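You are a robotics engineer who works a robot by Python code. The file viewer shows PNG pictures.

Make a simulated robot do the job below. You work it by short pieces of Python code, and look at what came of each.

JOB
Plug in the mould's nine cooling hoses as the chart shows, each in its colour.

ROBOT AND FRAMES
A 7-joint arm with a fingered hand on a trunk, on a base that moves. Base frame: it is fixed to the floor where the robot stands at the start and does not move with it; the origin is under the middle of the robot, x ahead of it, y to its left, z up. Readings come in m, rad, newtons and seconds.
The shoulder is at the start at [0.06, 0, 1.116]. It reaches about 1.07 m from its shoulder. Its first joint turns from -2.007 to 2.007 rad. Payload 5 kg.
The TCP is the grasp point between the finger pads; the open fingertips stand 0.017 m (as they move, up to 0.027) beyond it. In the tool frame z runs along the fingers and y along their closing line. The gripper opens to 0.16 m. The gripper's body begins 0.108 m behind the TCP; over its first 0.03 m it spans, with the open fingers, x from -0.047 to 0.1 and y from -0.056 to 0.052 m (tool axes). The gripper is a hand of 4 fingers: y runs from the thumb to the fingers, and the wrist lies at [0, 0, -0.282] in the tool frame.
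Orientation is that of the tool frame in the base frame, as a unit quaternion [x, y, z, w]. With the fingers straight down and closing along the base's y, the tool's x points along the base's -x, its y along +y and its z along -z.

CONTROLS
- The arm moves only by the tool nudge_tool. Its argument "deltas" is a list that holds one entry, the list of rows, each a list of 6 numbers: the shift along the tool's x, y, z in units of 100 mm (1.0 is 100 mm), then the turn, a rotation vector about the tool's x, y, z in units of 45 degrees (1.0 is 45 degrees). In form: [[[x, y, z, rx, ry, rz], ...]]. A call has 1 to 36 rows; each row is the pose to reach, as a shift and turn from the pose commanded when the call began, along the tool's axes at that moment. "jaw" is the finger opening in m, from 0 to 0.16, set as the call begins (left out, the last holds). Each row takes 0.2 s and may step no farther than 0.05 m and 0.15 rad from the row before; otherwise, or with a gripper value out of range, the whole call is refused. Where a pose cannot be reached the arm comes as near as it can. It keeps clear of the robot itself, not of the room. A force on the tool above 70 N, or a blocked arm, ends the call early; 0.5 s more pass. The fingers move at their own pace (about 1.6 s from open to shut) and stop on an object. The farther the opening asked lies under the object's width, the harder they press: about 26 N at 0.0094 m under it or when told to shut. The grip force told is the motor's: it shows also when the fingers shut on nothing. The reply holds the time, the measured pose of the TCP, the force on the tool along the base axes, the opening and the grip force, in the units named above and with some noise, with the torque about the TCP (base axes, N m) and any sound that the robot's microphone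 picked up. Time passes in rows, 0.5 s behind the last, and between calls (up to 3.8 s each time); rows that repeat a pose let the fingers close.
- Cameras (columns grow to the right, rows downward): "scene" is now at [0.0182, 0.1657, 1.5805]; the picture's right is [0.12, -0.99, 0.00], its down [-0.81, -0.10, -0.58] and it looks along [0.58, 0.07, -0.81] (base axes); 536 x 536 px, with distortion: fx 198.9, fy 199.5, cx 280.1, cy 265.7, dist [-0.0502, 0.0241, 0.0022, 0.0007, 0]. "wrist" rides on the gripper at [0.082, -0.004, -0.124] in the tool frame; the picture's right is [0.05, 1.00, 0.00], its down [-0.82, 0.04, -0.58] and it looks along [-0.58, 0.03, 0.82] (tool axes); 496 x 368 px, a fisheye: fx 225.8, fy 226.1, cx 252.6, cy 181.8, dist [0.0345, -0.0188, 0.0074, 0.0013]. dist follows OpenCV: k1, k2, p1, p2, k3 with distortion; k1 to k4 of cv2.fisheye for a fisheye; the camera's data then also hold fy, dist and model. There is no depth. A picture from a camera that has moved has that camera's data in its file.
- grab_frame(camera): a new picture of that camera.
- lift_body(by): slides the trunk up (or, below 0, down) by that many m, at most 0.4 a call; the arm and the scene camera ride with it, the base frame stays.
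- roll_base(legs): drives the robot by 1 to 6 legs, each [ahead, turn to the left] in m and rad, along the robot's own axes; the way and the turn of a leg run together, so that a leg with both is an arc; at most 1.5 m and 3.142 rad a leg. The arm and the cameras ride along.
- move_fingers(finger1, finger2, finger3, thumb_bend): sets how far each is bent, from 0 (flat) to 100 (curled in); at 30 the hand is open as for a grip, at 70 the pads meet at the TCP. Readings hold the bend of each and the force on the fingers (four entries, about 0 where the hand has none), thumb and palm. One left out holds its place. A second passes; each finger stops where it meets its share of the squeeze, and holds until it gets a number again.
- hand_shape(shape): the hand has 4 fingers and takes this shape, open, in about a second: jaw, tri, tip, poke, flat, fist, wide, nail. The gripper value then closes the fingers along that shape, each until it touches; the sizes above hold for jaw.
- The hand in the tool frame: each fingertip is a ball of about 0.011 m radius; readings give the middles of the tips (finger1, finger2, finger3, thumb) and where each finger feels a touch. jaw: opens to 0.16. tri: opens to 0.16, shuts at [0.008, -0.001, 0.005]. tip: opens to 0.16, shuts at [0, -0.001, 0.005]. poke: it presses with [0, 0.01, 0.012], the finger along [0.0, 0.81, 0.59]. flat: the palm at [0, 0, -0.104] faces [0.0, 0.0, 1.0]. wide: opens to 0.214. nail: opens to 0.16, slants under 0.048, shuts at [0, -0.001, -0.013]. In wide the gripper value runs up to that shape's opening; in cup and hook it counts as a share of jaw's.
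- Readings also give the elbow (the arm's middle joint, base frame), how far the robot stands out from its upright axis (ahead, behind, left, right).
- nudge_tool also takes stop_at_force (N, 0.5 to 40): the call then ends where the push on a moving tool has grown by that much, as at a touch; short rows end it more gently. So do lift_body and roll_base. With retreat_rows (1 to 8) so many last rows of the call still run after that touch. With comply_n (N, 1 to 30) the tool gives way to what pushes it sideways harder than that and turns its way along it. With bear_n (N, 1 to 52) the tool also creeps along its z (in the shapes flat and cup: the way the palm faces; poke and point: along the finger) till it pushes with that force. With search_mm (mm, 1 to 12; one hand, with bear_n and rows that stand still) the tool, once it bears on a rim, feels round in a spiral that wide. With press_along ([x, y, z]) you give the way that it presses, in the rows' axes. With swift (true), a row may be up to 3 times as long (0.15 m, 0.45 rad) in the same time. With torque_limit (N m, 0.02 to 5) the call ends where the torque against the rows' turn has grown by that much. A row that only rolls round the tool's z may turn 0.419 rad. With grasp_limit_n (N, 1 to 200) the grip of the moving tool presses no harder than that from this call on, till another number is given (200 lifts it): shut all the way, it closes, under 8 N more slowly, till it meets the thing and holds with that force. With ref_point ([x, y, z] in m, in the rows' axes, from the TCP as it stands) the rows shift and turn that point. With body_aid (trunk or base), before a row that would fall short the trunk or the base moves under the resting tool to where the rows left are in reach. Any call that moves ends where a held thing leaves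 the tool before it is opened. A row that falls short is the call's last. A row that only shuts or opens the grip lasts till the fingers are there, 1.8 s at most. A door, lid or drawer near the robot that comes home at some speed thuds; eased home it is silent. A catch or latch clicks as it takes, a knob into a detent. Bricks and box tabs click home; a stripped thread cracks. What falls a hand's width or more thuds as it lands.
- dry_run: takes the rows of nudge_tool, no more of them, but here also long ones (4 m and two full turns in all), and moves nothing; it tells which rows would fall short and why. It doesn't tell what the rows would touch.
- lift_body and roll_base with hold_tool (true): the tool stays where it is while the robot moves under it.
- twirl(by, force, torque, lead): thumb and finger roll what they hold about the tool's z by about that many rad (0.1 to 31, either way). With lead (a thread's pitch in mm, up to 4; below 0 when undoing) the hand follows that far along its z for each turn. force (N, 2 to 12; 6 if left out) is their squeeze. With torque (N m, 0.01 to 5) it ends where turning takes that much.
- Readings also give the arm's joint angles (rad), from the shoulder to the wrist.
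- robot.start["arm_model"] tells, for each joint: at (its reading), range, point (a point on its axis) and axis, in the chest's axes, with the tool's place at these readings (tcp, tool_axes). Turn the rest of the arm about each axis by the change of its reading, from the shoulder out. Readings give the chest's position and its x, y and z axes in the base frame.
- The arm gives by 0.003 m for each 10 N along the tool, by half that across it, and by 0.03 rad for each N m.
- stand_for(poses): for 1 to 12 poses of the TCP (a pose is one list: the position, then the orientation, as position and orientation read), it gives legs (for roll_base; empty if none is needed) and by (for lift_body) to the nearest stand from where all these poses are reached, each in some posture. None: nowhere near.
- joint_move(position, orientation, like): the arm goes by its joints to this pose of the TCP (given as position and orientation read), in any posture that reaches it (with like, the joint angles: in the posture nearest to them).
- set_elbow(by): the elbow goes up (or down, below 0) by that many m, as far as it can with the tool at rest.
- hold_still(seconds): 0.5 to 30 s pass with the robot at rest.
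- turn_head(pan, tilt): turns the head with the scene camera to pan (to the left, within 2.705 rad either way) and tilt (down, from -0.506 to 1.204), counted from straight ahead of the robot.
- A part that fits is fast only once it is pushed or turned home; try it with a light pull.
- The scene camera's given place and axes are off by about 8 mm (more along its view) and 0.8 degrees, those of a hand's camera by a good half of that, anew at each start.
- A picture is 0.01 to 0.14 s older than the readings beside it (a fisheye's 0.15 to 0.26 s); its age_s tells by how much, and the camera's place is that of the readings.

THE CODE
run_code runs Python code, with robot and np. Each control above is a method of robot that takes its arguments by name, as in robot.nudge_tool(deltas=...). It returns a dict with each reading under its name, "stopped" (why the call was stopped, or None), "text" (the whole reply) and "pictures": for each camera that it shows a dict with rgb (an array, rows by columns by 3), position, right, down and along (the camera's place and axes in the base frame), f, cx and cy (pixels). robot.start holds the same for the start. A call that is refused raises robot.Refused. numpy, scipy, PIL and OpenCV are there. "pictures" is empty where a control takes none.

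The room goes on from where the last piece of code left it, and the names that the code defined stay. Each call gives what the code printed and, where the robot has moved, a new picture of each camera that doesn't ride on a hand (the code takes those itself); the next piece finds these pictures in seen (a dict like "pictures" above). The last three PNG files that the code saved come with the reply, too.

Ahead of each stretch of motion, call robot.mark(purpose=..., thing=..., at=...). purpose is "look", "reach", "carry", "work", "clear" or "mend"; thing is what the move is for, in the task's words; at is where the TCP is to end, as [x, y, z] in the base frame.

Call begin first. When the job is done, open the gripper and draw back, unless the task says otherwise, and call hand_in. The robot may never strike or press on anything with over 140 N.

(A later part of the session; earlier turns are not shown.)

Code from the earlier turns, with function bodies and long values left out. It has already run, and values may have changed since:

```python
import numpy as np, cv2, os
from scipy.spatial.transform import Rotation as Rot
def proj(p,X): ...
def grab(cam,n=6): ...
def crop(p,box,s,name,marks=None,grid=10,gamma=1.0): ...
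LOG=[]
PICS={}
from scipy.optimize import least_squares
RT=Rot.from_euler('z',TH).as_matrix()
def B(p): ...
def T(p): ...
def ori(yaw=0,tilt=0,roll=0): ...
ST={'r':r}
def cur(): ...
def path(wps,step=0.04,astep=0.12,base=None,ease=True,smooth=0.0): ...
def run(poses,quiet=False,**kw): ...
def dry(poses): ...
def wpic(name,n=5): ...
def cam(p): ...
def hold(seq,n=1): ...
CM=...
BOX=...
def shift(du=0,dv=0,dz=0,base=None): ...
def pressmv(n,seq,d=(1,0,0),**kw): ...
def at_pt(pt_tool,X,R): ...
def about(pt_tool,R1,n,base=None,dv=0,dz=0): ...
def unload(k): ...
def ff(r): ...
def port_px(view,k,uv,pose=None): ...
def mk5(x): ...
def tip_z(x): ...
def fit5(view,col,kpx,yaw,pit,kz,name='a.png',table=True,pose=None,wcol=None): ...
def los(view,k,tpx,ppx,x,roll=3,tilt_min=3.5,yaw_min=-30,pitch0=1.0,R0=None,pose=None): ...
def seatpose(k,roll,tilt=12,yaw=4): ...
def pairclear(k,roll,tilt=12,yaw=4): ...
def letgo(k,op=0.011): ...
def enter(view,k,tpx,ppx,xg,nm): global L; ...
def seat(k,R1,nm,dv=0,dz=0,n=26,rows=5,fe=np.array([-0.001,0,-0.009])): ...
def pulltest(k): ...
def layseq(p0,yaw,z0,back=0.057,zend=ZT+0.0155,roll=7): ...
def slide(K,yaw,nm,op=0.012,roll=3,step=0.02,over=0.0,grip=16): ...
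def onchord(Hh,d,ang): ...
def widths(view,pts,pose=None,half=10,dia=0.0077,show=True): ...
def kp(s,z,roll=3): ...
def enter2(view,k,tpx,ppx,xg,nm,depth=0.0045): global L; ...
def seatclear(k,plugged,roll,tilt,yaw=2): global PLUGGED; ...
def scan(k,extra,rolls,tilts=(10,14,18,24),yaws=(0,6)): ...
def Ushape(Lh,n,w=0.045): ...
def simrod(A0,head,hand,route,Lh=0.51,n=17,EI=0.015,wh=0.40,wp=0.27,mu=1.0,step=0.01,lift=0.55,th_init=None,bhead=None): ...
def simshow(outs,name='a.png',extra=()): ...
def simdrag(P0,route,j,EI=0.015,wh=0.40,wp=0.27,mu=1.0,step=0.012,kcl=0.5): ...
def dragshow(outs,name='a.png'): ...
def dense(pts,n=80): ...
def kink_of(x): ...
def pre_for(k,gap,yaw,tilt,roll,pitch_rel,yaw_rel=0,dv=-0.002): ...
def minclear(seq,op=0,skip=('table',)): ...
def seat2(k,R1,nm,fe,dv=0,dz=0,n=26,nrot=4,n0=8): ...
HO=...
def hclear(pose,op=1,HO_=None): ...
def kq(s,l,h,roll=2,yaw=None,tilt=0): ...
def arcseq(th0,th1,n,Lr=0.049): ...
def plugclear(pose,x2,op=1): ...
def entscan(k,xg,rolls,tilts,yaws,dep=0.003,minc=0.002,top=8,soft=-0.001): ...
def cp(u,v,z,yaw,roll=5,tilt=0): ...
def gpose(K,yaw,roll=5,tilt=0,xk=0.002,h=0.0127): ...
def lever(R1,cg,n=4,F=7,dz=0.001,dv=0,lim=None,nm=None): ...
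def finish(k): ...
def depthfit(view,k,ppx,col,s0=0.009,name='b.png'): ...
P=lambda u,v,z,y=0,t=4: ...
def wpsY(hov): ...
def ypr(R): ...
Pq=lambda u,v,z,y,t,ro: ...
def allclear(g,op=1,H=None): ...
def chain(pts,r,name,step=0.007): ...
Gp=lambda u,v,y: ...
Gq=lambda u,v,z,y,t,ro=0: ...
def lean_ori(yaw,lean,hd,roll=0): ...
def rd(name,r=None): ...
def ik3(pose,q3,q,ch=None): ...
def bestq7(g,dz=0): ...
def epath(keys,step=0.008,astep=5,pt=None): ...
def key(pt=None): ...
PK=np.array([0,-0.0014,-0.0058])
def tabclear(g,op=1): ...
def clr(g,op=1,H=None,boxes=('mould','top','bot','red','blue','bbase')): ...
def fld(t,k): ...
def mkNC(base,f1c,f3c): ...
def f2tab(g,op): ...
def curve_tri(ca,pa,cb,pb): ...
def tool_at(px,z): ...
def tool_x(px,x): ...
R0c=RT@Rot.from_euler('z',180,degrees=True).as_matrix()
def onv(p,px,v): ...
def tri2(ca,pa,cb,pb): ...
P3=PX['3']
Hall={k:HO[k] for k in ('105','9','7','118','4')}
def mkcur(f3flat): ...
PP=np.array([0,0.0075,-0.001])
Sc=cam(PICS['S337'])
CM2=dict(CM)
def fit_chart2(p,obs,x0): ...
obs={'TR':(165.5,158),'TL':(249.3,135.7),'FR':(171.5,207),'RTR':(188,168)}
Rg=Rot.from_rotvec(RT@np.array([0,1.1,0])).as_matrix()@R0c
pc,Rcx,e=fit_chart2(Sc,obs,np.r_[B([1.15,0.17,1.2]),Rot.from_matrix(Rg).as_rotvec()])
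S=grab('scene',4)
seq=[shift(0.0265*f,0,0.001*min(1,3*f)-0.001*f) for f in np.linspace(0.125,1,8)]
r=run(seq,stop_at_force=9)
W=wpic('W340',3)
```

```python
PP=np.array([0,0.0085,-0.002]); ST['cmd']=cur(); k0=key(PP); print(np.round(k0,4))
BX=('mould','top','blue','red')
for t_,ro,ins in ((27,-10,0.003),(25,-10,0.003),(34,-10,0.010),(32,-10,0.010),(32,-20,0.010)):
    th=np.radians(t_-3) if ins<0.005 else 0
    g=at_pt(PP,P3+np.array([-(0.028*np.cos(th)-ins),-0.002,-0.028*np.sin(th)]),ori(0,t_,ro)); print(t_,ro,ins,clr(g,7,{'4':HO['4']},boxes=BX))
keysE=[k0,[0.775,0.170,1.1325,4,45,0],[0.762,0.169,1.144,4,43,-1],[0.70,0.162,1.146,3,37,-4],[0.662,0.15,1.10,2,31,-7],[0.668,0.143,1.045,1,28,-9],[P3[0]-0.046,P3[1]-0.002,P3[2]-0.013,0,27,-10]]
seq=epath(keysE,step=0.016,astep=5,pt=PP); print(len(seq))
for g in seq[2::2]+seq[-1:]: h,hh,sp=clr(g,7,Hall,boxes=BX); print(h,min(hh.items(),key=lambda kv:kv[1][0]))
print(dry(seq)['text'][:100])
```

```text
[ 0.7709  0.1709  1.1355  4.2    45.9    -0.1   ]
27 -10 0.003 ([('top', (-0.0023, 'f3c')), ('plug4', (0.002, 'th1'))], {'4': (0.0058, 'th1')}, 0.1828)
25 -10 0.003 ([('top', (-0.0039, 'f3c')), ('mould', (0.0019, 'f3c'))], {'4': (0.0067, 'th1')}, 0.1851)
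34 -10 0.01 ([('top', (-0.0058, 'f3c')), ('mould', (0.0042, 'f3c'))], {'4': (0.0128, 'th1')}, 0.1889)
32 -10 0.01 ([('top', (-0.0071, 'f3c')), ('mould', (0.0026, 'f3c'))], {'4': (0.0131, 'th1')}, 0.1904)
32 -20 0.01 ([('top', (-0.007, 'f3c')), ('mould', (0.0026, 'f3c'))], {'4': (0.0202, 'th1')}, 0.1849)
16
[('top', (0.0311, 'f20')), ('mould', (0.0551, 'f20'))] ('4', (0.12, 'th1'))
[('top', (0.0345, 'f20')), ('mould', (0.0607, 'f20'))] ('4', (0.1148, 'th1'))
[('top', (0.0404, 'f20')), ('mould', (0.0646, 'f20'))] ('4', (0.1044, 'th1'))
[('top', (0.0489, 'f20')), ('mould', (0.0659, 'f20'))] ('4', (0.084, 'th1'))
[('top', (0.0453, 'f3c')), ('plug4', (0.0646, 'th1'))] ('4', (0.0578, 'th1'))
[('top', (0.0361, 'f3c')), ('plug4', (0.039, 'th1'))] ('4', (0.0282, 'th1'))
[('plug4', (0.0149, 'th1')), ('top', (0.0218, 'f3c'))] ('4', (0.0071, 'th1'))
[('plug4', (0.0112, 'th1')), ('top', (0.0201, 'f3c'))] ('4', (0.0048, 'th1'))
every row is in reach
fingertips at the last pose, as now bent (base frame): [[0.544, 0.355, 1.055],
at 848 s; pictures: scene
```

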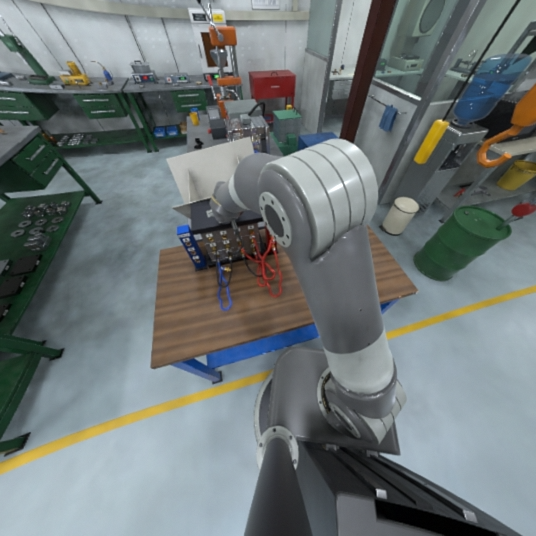

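```python
for t_,ro,ins,th in ((30,-10,0.003,28),(32,-10,0.003,30),(34,-10,0.0045,15),(38,-10,0.006,0),(42,-10,0.009,0),(44,-10,0.011,0)):
    th=np.radians(th)
    g=at_pt(PP,P3+np.array([-(0.028*np.cos(th)-ins),-0.002,-0.028*np.sin(th)]),ori(0,t_,ro)); print(t_,ro,ins,clr(g,7,{'4':HO['4']},boxes=BX))
keysE=[k0,[0.775,0.170,1.1325,4,45,0],[0.762,0.169,1.144,4,43,-1],[0.70,0.162,1.146,3,38,-4],[0.664,0.15,1.10,2,33,-7],[0.670,0.143,1.048,1,31,-9],[P3[0]-0.044,P3[1]-0.002,P3[2]-0.012,0,31,-10]]
seq=epath(keysE,step=0.017,astep=5,pt=PP)
robot.mark(purpose='carry',thing='free plug of the black hose to port 3',at=[float(x) for x in seq[-1][0]])
r=run(seq,grasp_limit_n=18); ff(r); print(r['fingertips'])
W=wpic('W341',4); crop(W,(0,0,496,368),2.2,'a.png',grid=20,gamma=0.65); crop(W,(238,175,298,235),14,'b.png',grid=2,gamma=0.6)
```

```text
30 -10 0.003 ([('top', (0.0002, 'f3c')), ('plug4', (0.0012, 'th1'))], {'4': (0.0043, 'th1')}, 0.1788)
32 -10 0.003 ([('plug4', (0.0008, 'th1')), ('top', (0.0018, 'f3c'))], {'4': (0.0035, 'th1')}, 0.1764)
34 -10 0.0045 ([('top', (0.0016, 'f3c')), ('plug4', (0.004, 'th1'))], {'4': (0.007, 'th1')}, 0.1816)
38 -10 0.006 ([('top', (0.0011, 'f3c')), ('plug4', (0.0078, 'th1'))], {'4': (0.0109, 'th1')}, 0.1856)
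42 -10 0.009 ([('top', (0.0013, 'f3c')), ('plug4', (0.0066, 'th1'))], {'4': (0.0109, 'th1')}, 0.1821)
44 -10 0.011 ([('top', (0.001, 'f3c')), ('plug4', (0.0058, 'th1'))], {'4': (0.0111, 'th1')}, 0.1803)
t 851.8 uvz [0.6934 0.1324 1.0188] F(uvz) [ 0.5  0.5 -0.7] Tq [-0.01 -0.02 -0.01] gap 0.0386 grip 11.4 stop None
   q [-0.864, 0.546, -0.103, 1.848, -0.908, 0.466, -0.67] elbow [0.267 0.076 1.521] chest z 1.2081
   >> touch: [-, [0.0023, 0.0168, -0.0048], -, [0.0017, -0.0001, -0.0047]]
   >> joints allow a turn about the tool's z of: [5.411, -2.443]
   >> stops so far: 1, the hardest at 97 N
   [ 0.5497  0.5271 -0.7   ] ['finger forces: [0.1, 11.4, 0.0, 0.0, 11.8, 0.0]'] ['touch: [-, [0.0023, 0.0168, -0.0048], -, [0.0017, -0.0001, -0.0047]]'] []
[[0.0292, -0.0245, -0.0533], [0.0001, 0.0237, -0.01], [-0.0298, -0.0246, -0.0526], [0.0003, -0.0084, -0.0118]]
at 852 s; pictures: scene, a.png, b.png
```

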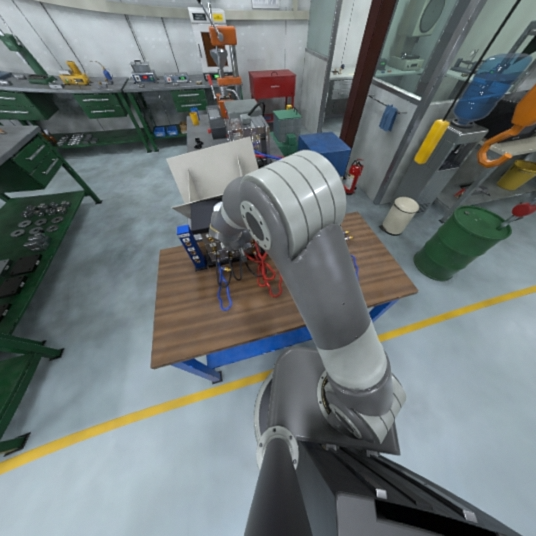

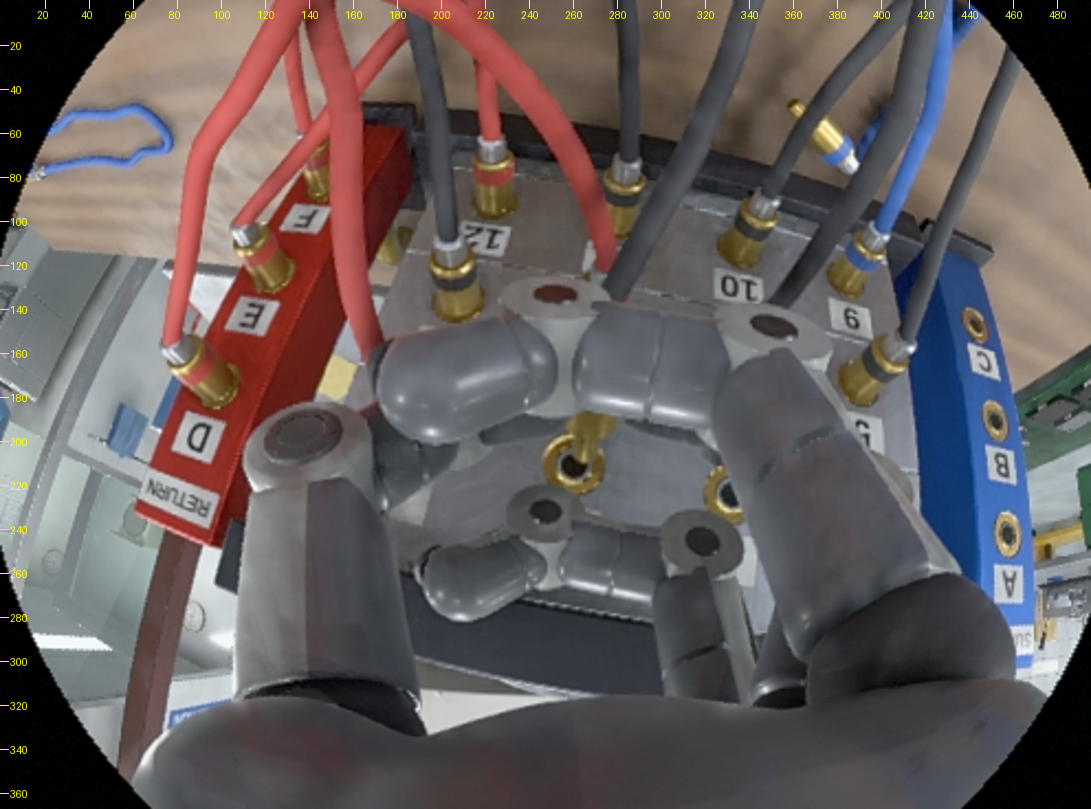

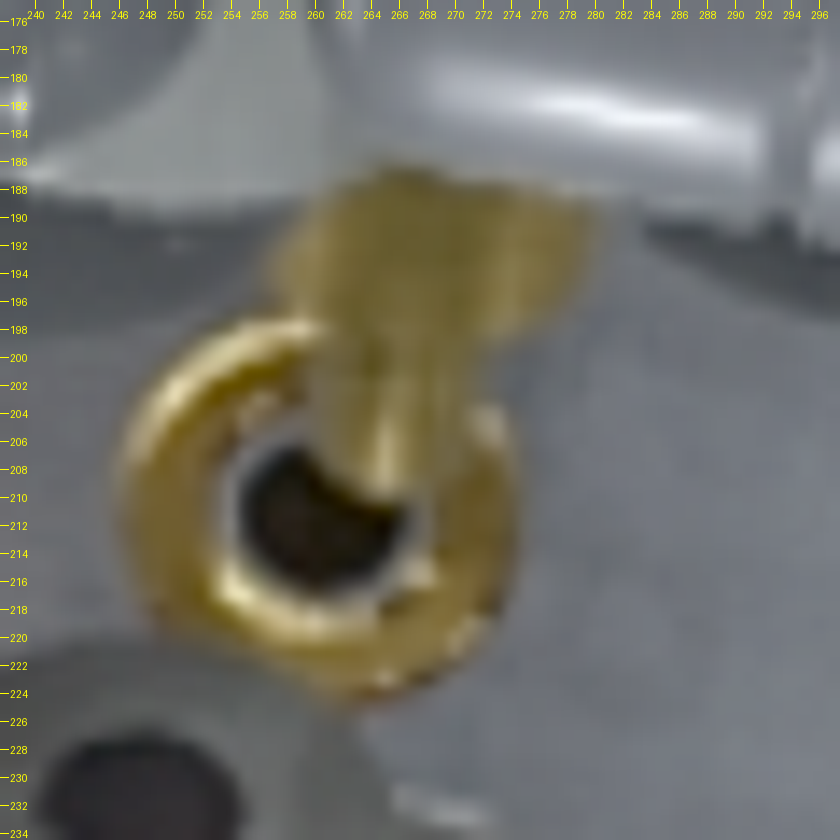

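```python
nt=tool_at((265.3,206.3),0.0004); print(nt)
Pp=port_px('W341','3',(260.3,211.0),cur()); print(Pp,T(cur()[0]+cur()[1]@nt), T(cur()[0]-ST['cmd'][0]))
R1=ori(0,31,-10)
off=cur()[0]-ST['cmd'][0]
g=at_pt(nt,Pp+np.array([-0.004,0,0.0003]),R1)
print(clr(g,7,{'4':HO['4']},boxes=BX))
robot.mark(purpose='carry',thing='free plug of the black hose into port 3',at=[float(x) for x in g[0]])
r=run(path([g],step=0.007),stop_at_force=6); ff(r); print(T(cur()[0]+cur()[1]@nt)-Pp)
W=wpic('W342',4); crop(W,(238,175,298,235),14,'b.png',grid=2,gamma=0.6)
```

```text
[-0.0314  0.0096  0.0004]
[0.733  0.1419 1.0333] [0.7205 0.1446 1.0327] [ 0.0034 -0.001  -0.0036]
([('plug4', (0.0001, 'th1')), ('top', (0.0112, 'f3c'))], {'4': (0.0, 'th1')}, 0.1764)
t 852.9 uvz [0.703  0.1288 1.0146] F(uvz) [-3.3  1.9 -0.5] Tq [-0.03 -0.09 -0.19] gap 0.0388 grip 14.1 stop None
   q [-0.848, 0.569, -0.098, 1.819, -0.901, 0.469, -0.682] elbow [0.275 0.079 1.513] chest z 1.2081
   >> touch: [-, [0.0022, 0.0165, -0.0028], -, [0.0005, 0.0003, -0.0033]]
   >> joints allow a turn about the tool's z of: [5.411, -2.443]
   >> stops so far: 1, the hardest at 97 N
   [-3.3416  1.853  -0.5   ] ['finger forces: [0.0, 11.7, 0.0, 0.0, 16.0, 0.0]'] ['touch: [-, [0.0022, 0.0165, -0.0028], -, [0.0005, 0.0003, -0.0033]]'] []
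[-0.0028 -0.0011 -0.0047]
at 853 s; pictures: scene, b.png
```

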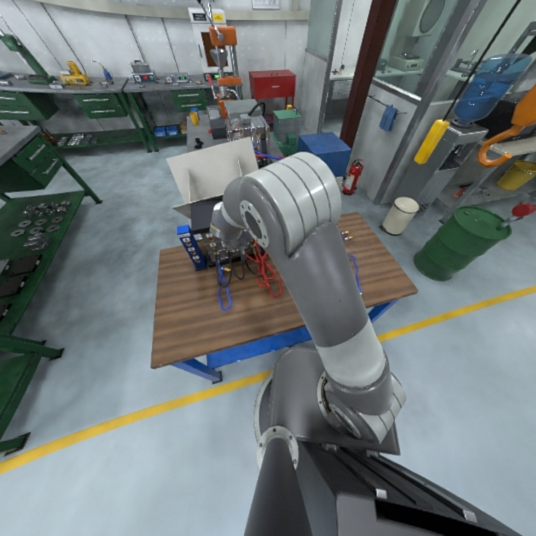

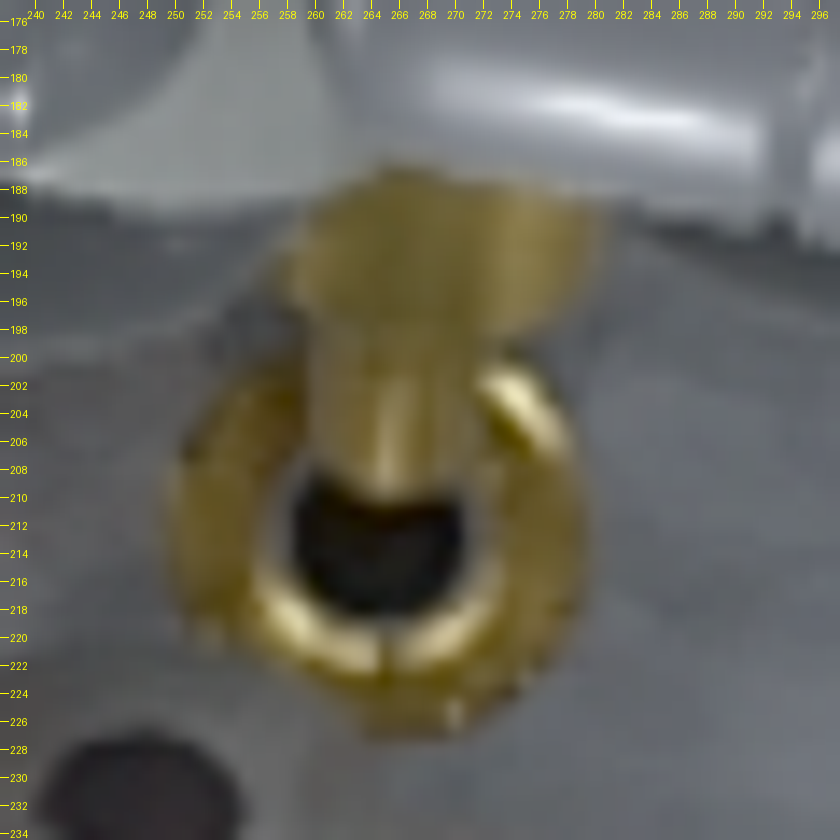

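```python
ST['cmd']=shift(0.0007,-0.0003,0,base=cur())
Pp=port_px('W342','3',(264.3,212.7),cur()); print(Pp,T(cur()[0]+cur()[1]@nt)-Pp)
g=at_pt(nt,Pp+np.array([-0.003,0,0.0008]),ori(0,31,-12))
r=run(path([g],step=0.003),stop_at_force=6); ff(r); print(T(cur()[0]+cur()[1]@nt)-Pp,T(cur()[0]-ST['cmd'][0]))
W=wpic('W343',4); crop(W,(238,175,298,235),14,'b.png',grid=2,gamma=0.6)
```

```text
[0.733  0.141  1.0328] [-0.0028 -0.0002 -0.0042]
t 854.0 uvz [0.7037 0.1291 1.023 ] F(uvz) [ 0.5  1.1 -0.9] Tq [-0.02  0.01  0.  ] gap 0.0389 grip 11.7 stop None
   q [-0.864, 0.565, -0.105, 1.812, -0.92, 0.503, -0.703] elbow [0.272 0.081 1.513] chest z 1.2081
   >> touch: [-, [0.0019, 0.0167, -0.0026], -, [0.0015, -0.0001, -0.0033]]
   >> joints allow a turn about the tool's z of: [5.411, -2.443]
   >> stops so far: 1, the hardest at 97 N
   [ 0.4689  1.1046 -0.9   ] ['finger forces: [0.0, 11.3, 0.0, 0.0, 11.7, 0.0]'] ['touch: [-, [0.0019, 0.0167, -0.0026], -, [0.0015, -0.0001, -0.0033]]'] []
[-0.0022  0.0008  0.0037] [0.0009 0.0008 0.0029]
at 854 s; pictures: scene, b.png
```

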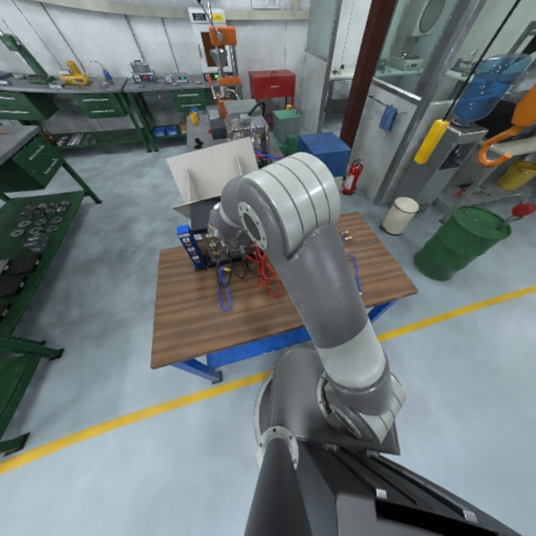

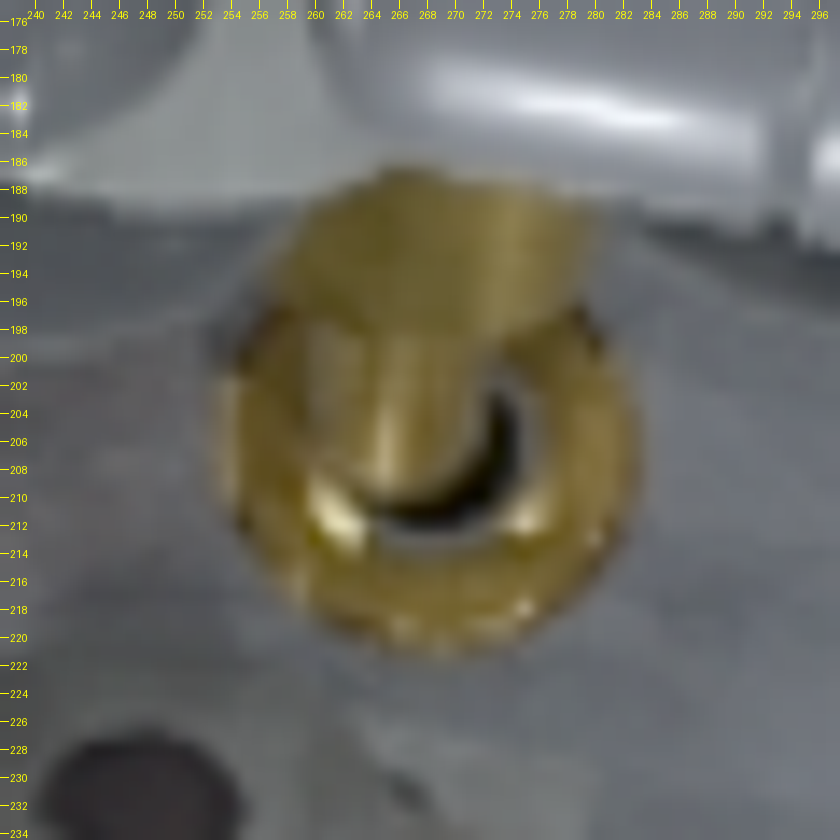

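```python
seq=[shift(0,0.0011,-0.0002),shift(0.0005,0.0021,-0.0004),shift(0.002,0.0021,-0.0004),shift(0.004,0.0021,-0.0002),shift(0.006,0.0021,0.0003),shift(0.008,0.0021,0.0008)]
robot.mark(purpose='work',thing='black plug into port 3',at=[float(x) for x in seq[-1][0]])
r=run(seq,stop_at_force=4); ff(r); print(T(cur()[0]+cur()[1]@nt)-Pp,T(cur()[0]-ST['cmd'][0]))
W=wpic('W344',4); crop(W,(238,175,298,235),14,'b.png',grid=2,gamma=0.6)
```

```text
(ended 0.0016 m, 0.004 rad off the last row)
t 856.0 uvz [0.71   0.1307 1.0222] F(uvz) [-0.2 -0.7 -0.4] Tq [-0.04 -0.02 -0.09] gap 0.0389 grip 10.4 stop stopped in row 6: the force on the tool changed by as much as was asked; the commanded pose now lies on the row's line, as far along as the tool got
   q [-0.86, 0.579, -0.098, 1.785, -0.915, 0.518, -0.716] elbow [0.275 0.081 1.512] chest z 1.2081
   >> touch: [-, [0.003, 0.016, -0.0033], -, [-0.0034, 0.0001, -0.0025]]
   >> joints allow a turn about the tool's z of: [5.411, -2.443]
   >> stops so far: 1, the hardest at 97 N
   >> stopped in row 6: the force on the tool changed by as much as was asked; the commanded pose now lies on the row's line, as far along as the tool got
   [-0.1815 -0.6834 -0.4   ] ['finger forces: [0.1, 9.4, 0.0, 0.0, 13.2, 0.1]'] ['touch: [-, [0.003, 0.016, -0.0033], -, [-0.0034, 0.0001, -0.0025]]'] []
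[0.0042 0.0023 0.003 ] [0. 0. 0.]
at 856 s; pictures: scene, b.png
```

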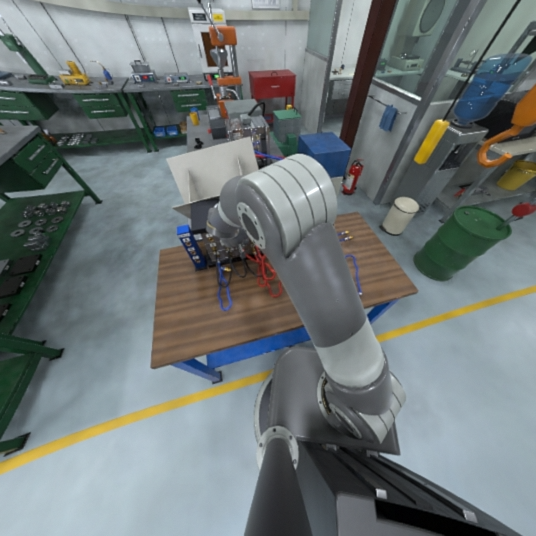

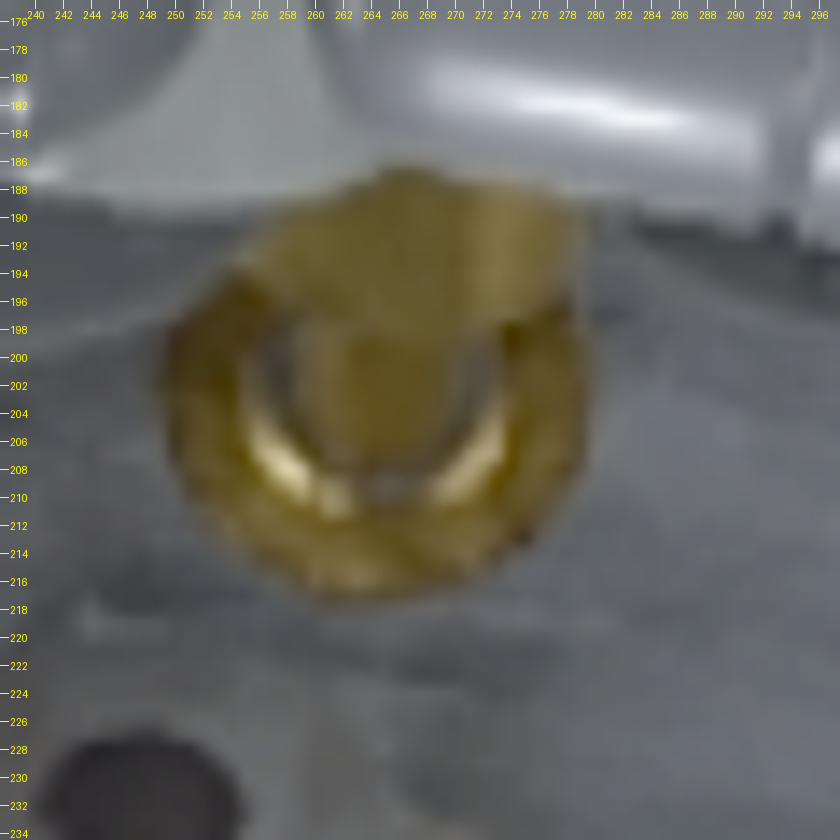

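```python
Pp=port_px('W344','3',(264.3,202.3),cur()); cn=T(cur()[0]+cur()[1]@PP); print(Pp,cn-Pp)
seq=about(PP,ori(0,38,-11),7,dv=Pp[1]-0.0003-cn[1],dz=Pp[2]+0.0008-cn[2])
for du in (0,0.003,0.006): print(du,clr(shift(du,0,0,base=seq[-1]),7,{'4':HO['4']},boxes=BX))
r=pressmv(3,hold(seq,1)); ff(r); print('pinch',T(cur()[0]+cur()[1]@PP)-Pp,r['fingertips'])
W=wpic('W345',4); crop(W,(238,165,298,225),14,'b.png',grid=2,gamma=0.6)
S=grab('scene',4); crop(S,(200,215,270,285),12,'c.png',grid=10,gamma=0.7)
```

```text
[0.733  0.1419 1.0343] [-0.024  -0.0026 -0.0121]
0 ([('top', (0.003, 'f3c')), ('plug4', (0.0093, 'th1'))], {'4': (0.0113, 'th1')}, 0.1855)
0.003 ([('top', (0.0, 'f3c')), ('plug4', (0.0082, 'th1'))], {'4': (0.0118, 'th1')}, 0.1855)
0.006 ([('top', (-0.0029, 'f3c')), ('plug4', (0.0073, 'th1'))], {'4': (0.0127, 'th1')}, 0.1855)
   (ended 0.0012 m, 0.006 rad off the last row)
t 858.1 uvz [0.711  0.1335 1.0344] F(uvz) [-1.9  0.8 -2.1] Tq [-0.03 -0.05  0.03] gap 0.0388 grip 8.7 stop None
   q [-1.044, 0.555, -0.305, 1.885, -1.098, 0.337, -0.377] elbow [0.254 0.107 1.515] chest z 1.2081
   >> touch: [-, [0.0035, 0.0155, -0.0003], [-0.0403, -0.0045, -0.0317], [0.0026, -0.0023, 0.0]]
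   >> joints allow a turn about the tool's z of: [5.411, -2.618]
   >> stops so far: 1, the hardest at 97 N
   [-1.9331  0.8205 -2.1   ] ['finger forces: [0.1, 9.1, 0.8, 0.0, 8.3, 0.0]'] ['touch: [-, [0.0035, 0.0155, -0.0003], [-0.0403, -0.0045, -0.0317], [0.0026, -0.0023, 0.0]]'] []
pinch [-0.0232  0.0002  0.    ] [[0.0292, -0.0245, -0.0533], [-0.0002, 0.0223, -0.0115], [-0.0298, -0.0246, -0.0526], [0.0, -0.0102, -0.0113]]
at 858 s; pictures: scene, b.png, c.png
```

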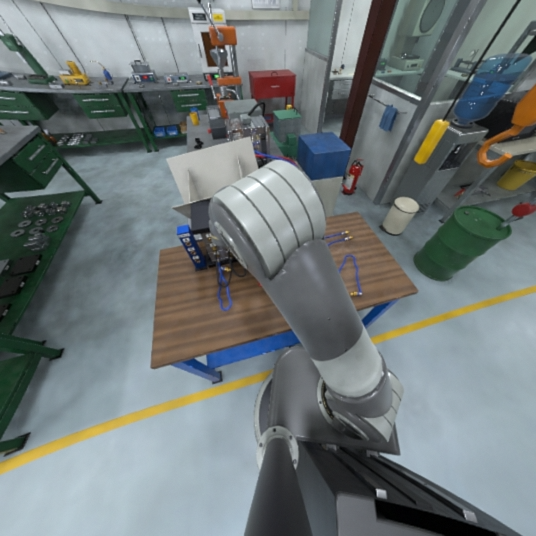

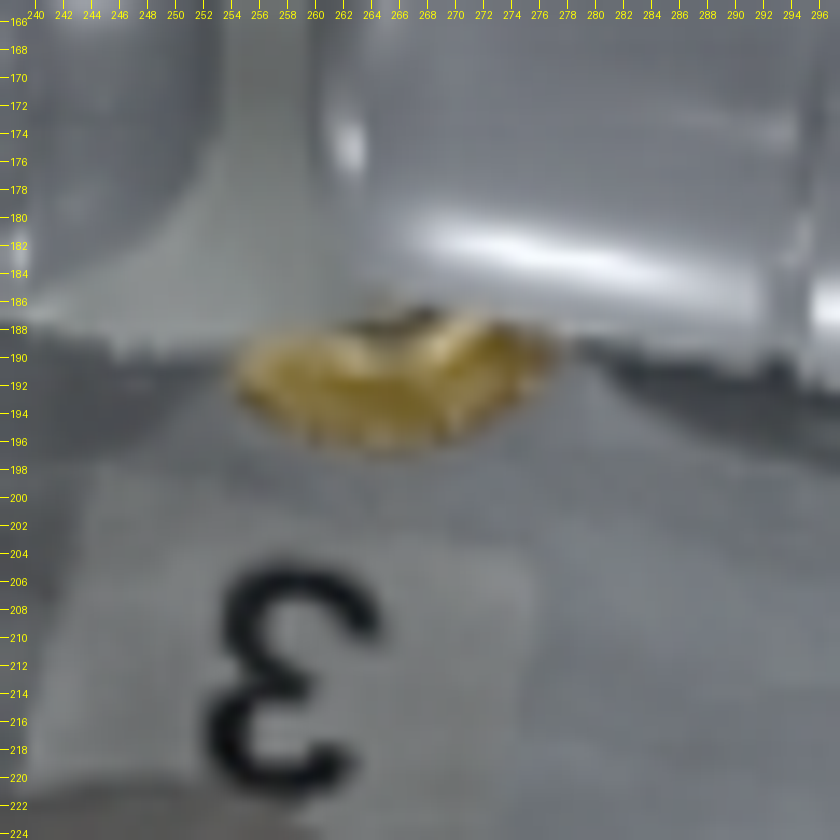

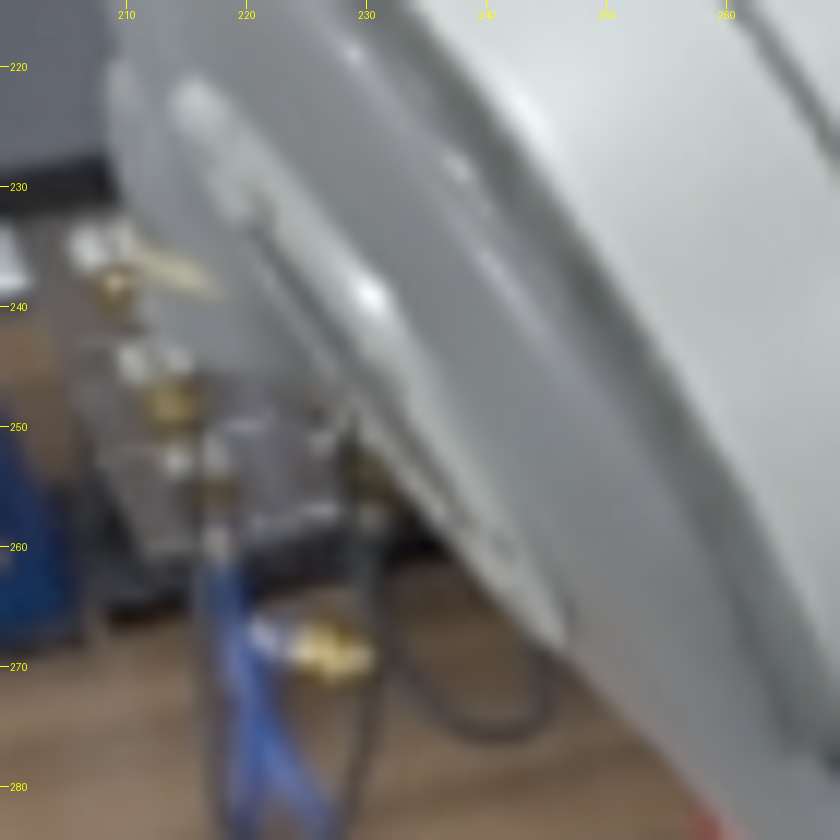

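```python
PPb=np.array([0.002,0.0066,0.0]); cn=T(cur()[0]+cur()[1]@PPb); print(cn-Pp)
seq=about(PPb,ori(0,46,-10),5,dv=Pp[1]-0.0005-cn[1],dz=Pp[2]-0.0003-cn[2])
for du in (0,0.004,0.008): print(du,clr(shift(du,0,0,base=seq[-1]),7,{'4':HO['4']},boxes=BX))
print(dry(seq)['text'][:60])
r=pressmv(4,hold(seq,2),grasp_limit_n=30); ff(r); print('pinch',T(cur()[0]+cur()[1]@PPb)-Pp,r['fingertips'],ypr(cur()[1]))
W=wpic('W346',4); crop(W,(170,90,370,260),5,'b.png',grid=10,gamma=0.6)
```

```text
[-0.0236 -0.0022 -0.0024]
0 ([('top', (0.009, 'f3c')), ('plug4', (0.0102, 'th1'))], {'4': (0.0118, 'th1')}, 0.1802)
0.004 ([('top', (0.005, 'f3c')), ('plug4', (0.0088, 'th1'))], {'4': (0.0124, 'th1')}, 0.1802)
0.008 ([('top', (0.001, 'f3c')), ('plug4', (0.0077, 'th1'))], {'4': (0.0135, 'th1')}, 0.1802)
every row is in reach
fingertips at the last pose, as now be
   (ended 0.0020 m, 0.007 rad off the last row)
t 860.0 uvz [0.7125 0.135  1.0375] F(uvz) [-3.7 -0.2 -1.5] Tq [-0.02 -0.    0.03] gap 0.0391 grip 9.2 stop None
   q [-1.545, 0.764, -0.939, 1.972, -1.264, -0.096, 0.272] elbow [0.203 0.222 1.472] chest z 1.2081
   >> touch: [-, [0.0052, 0.0149, -0.0016], -, [0.0052, -0.0021, 0.0011]]
   >> joints allow a turn about the tool's z of: [5.585, -4.189]
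   >> stops so far: 1, the hardest at 97 N
   [-3.9642 -0.3814 -1.8   ] ['finger forces: [0.0, 8.8, 0.0, 0.0, 8.9, 0.0]'] ['touch: [-, [0.0052, 0.0149, -0.0016], -, [0.0052, -0.0021, 0.0011]]'] []
pinch [-0.0219 -0.0006  0.0007] [[0.0292, -0.0245, -0.0533], [-0.0002, 0.0223, -0.0115], [-0.0304, -0.0245, -0.0518], [0.0, -0.0102, -0.0113]] [ 0.  45.6 -9.9]
at 860 s; pictures: scene, b.png
```

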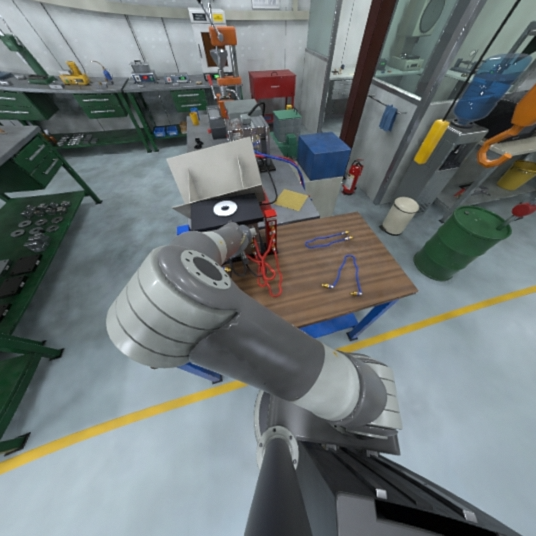

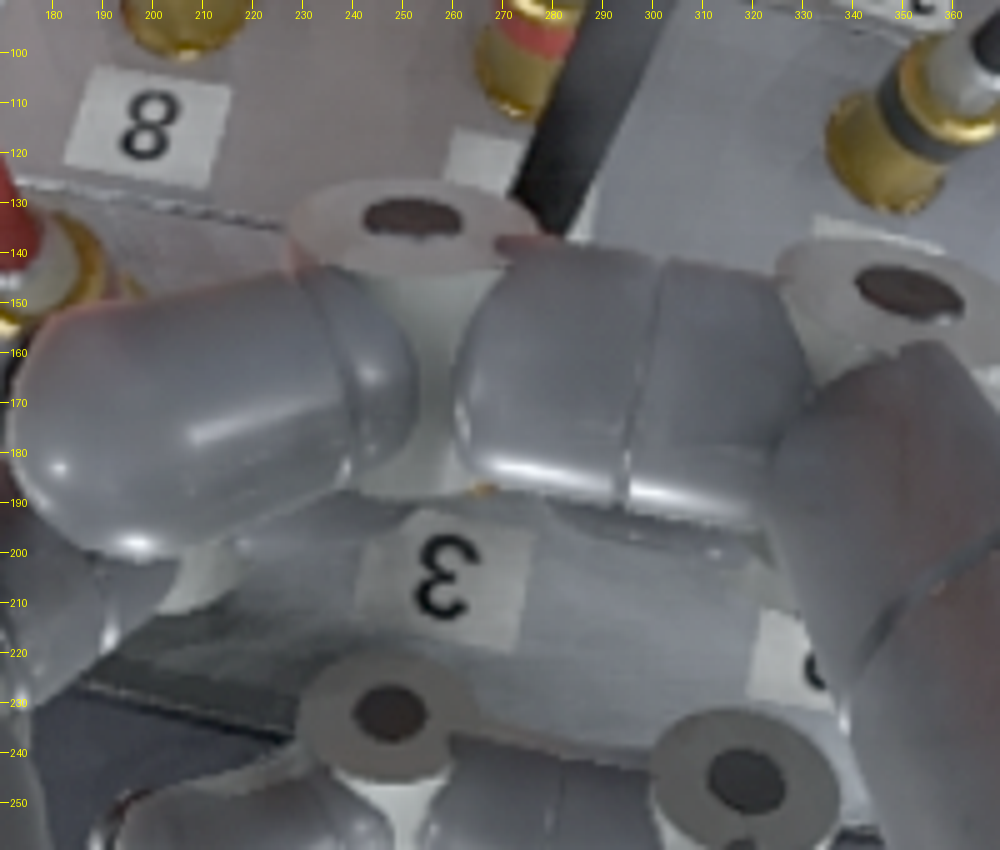

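```python
r=robot.move_fingers(finger2=100,thumb_bend=100); ST['r']=r; LOG.append(r['text']); ff(r); print(r['fingertips'],T(cur()[0]+cur()[1]@PPb)-Pp)
if min(rd('finger forces')[[1,4]])>8:
    r=pressmv(13,hold([shift(0,0,-0.0005),shift(0,0,-0.001)],2)); ff(r); print('pinch',T(cur()[0]+cur()[1]@PPb)-Pp,r['fingertips'])
W=wpic('W347',3); crop(W,(170,90,370,260),5,'b.png',grid=10,gamma=0.6)
```

```text
[ 0.7477  0.2258 -0.7   ] ['finger forces: [0.0, 0.0, 0.0, 0.1, 0.0, 0.0]'] [] []
[[0.0292, -0.0245, -0.0533], [0.0006, 0.0215, -0.0079], [-0.0304, -0.0245, -0.0518], [0.0, 0.0024, -0.016]] [-0.0191 -0.0004  0.0006]
at 862 s; pictures: scene, b.png
```

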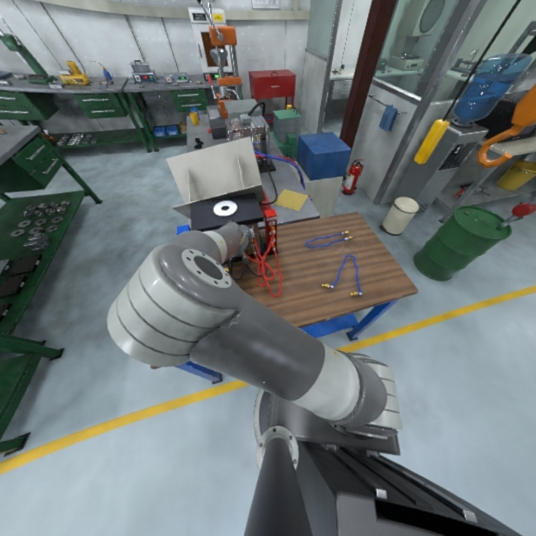

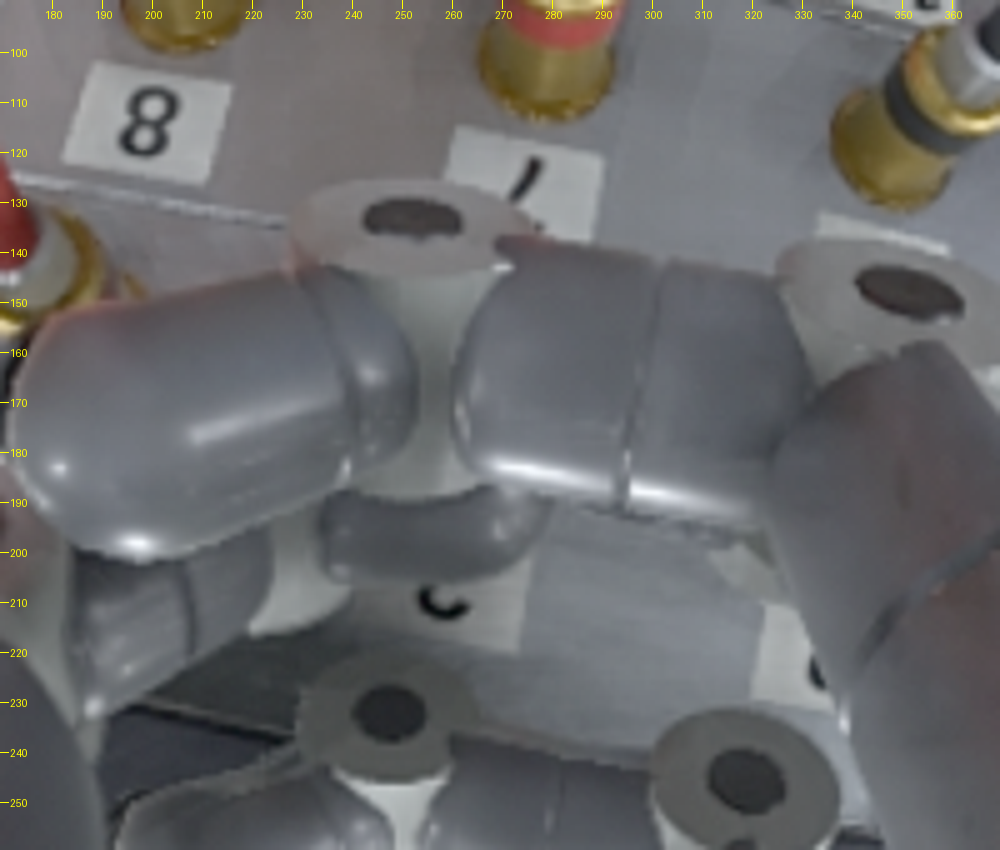

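```python
W=wpic('W348',3); crop(W,(0,0,496,368),2.2,'a.png',grid=20,gamma=0.6)
S=grab('scene',6); PICS['S348']=S; crop(S,(170,200,310,330),7.5,'b.png',grid=10,gamma=0.7)
print(ST['r']['text'])
```

```text
time: 861.1
position: [0.6055, 0.404, 1.0374]
orientation: [-0.216, 0.893, -0.001, 0.394]
force: [0.6, 0.5, -0.7]
mean force: [-1.44, -1.58, -0.21]
wrist_torque: [0.0, 0.0, -0.01]
finger_gap: 0.0402
grasp_force: 0.0
shape: fingers
bend: [100.0, 69.0, 100.0, 77.0]
finger forces: [0.0, 0.0, 0.0, 0.1, 0.0, 0.0]
fingertips: [[0.0292, -0.0245, -0.0533], [0.0006, 0.0215, -0.0079], [-0.0304, -0.0245, -0.0518], [0.0, 0.0024, -0.016]]
joint angles: [-1.541, 0.764, -0.935, 1.969, -1.264, -0.094, 0.271]
elbow: [0.0997, 0.2805, 1.4691]
trunk travel left (down, up): [-0.817, 0.173]
robot x, y, heading: [0.0014, 0.0004, -0.001]
stands out: [0.623, 0.302, 0.474, 0.345]
chest position: [0.0006, -0.0004, 1.2081]
chest axes: [[1.0, 0.0001, 0.0], [-0.0001, 1.0, -0.0001], [0.0, 0.0001, 1.0]]
head pan, tilt: [0.117, 0.953]
stops so far: 1, the hardest at 97 N
at 862 s; pictures: a.png, b.png
```

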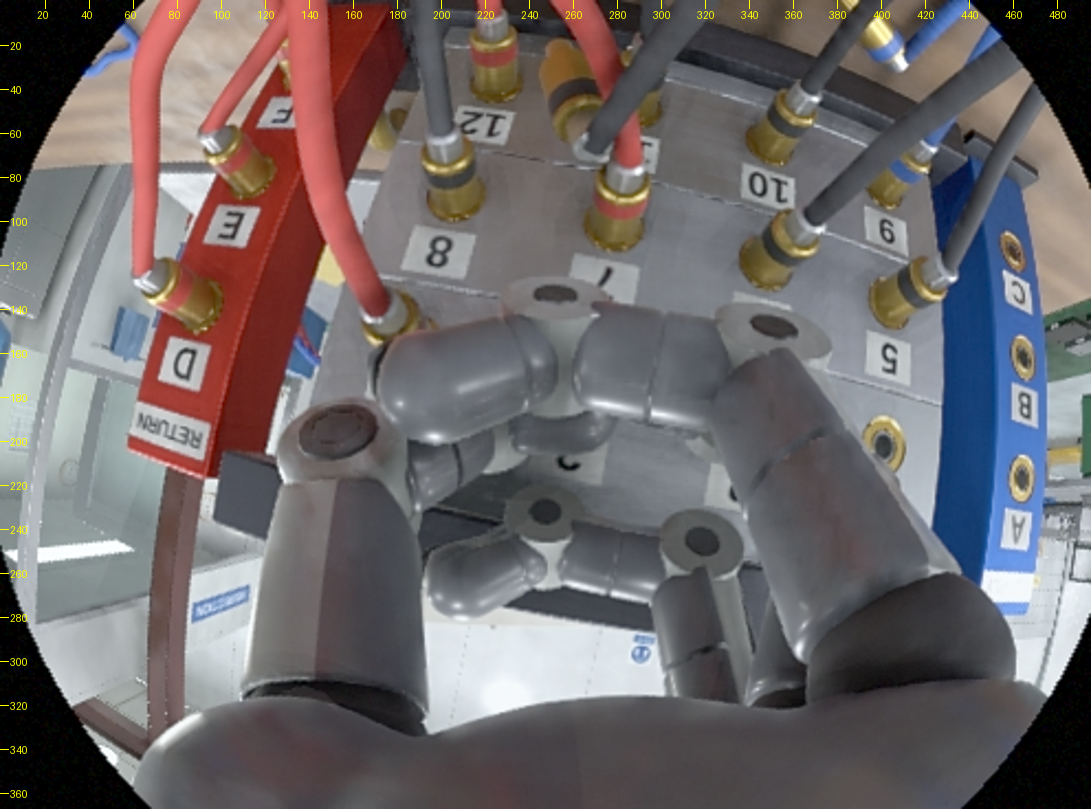

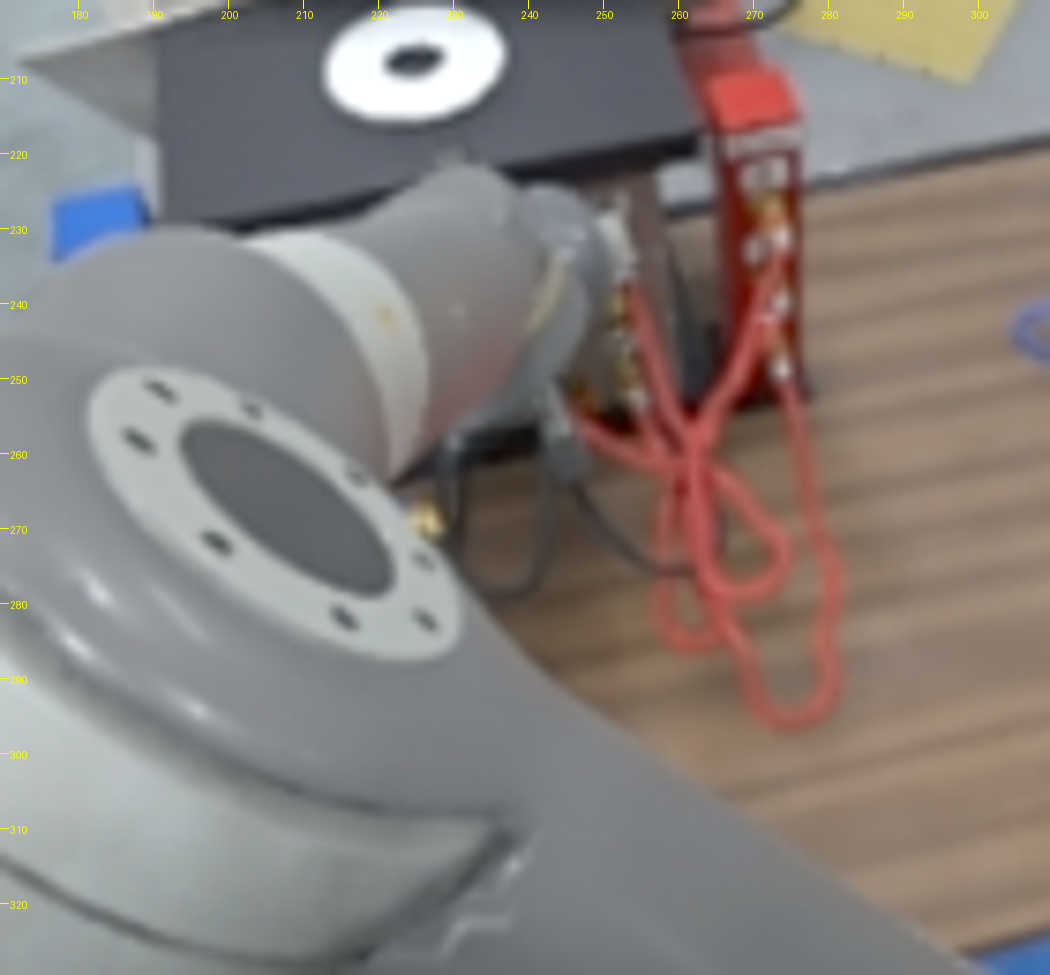

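```python
PICS['W348']['tool']=cur()
ST['cmd']=cur(); k0=key(PK); print(np.round(k0,3))
seq=epath([k0,[0.685,0.135,1.055,0,43,-9],[0.655,0.132,1.07,-5,32,-4],[0.645,0.135,1.075,-15,18,0]],step=0.014,astep=4,pt=PK)
for g in seq[::3]: print(clr(g,7,Hall,boxes=BX)[0])
print(dry(seq)['text'][:60])
robot.mark(purpose='mend',thing='free plug of the black hose 6-3: draw back to grip it anew',at=[float(x) for x in seq[-1][0]])
r=run(seq,grasp_limit_n=200); ff(r)
S=grab('scene',6); PICS['S349']=S; crop(S,(190,215,290,305),10,'b.png',grid=10,gamma=0.7)
W=wpic('W349',3); crop(W,(0,0,496,368),2.2,'a.png',grid=20,gamma=0.6)
```

```text
[ 0.711  0.135  1.042  0.    45.6   -9.9  ]
[('top', (0.0079, 'f3c')), ('plug4', (0.0121, 'th1'))]
[('top', (0.0344, 'f3c')), ('plug4', (0.0352, 'th1'))]
[('top', (0.0497, 'f3c')), ('plug4', (0.0571, 'th1'))]
[('top', (0.0463, 'f3c')), ('mould', (0.0651, 'f3c'))]
every row is in reach
fingertips at the last pose, as now be
t 864.5 uvz [0.6468 0.1345 1.0698] F(uvz) [-0.9  1.4  0.6] Tq [-0.01  0.   -0.05] gap 0.0401 grip 0.1 stop None
   q [-0.686, 0.44, 0.075, 1.777, -0.548, 0.805, -0.934] elbow [0.246 0.036 1.539] chest z 1.2084
   >> joints allow a turn about the tool's z of: [5.585, -2.269]
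   >> stops so far: 1, the hardest at 97 N
   [-0.937   1.3755  0.6   ] ['finger forces: [0.0, 0.0, 0.0, 0.0, 0.0, 0.0]'] [] []
at 864 s; pictures: scene, b.png, a.png
```

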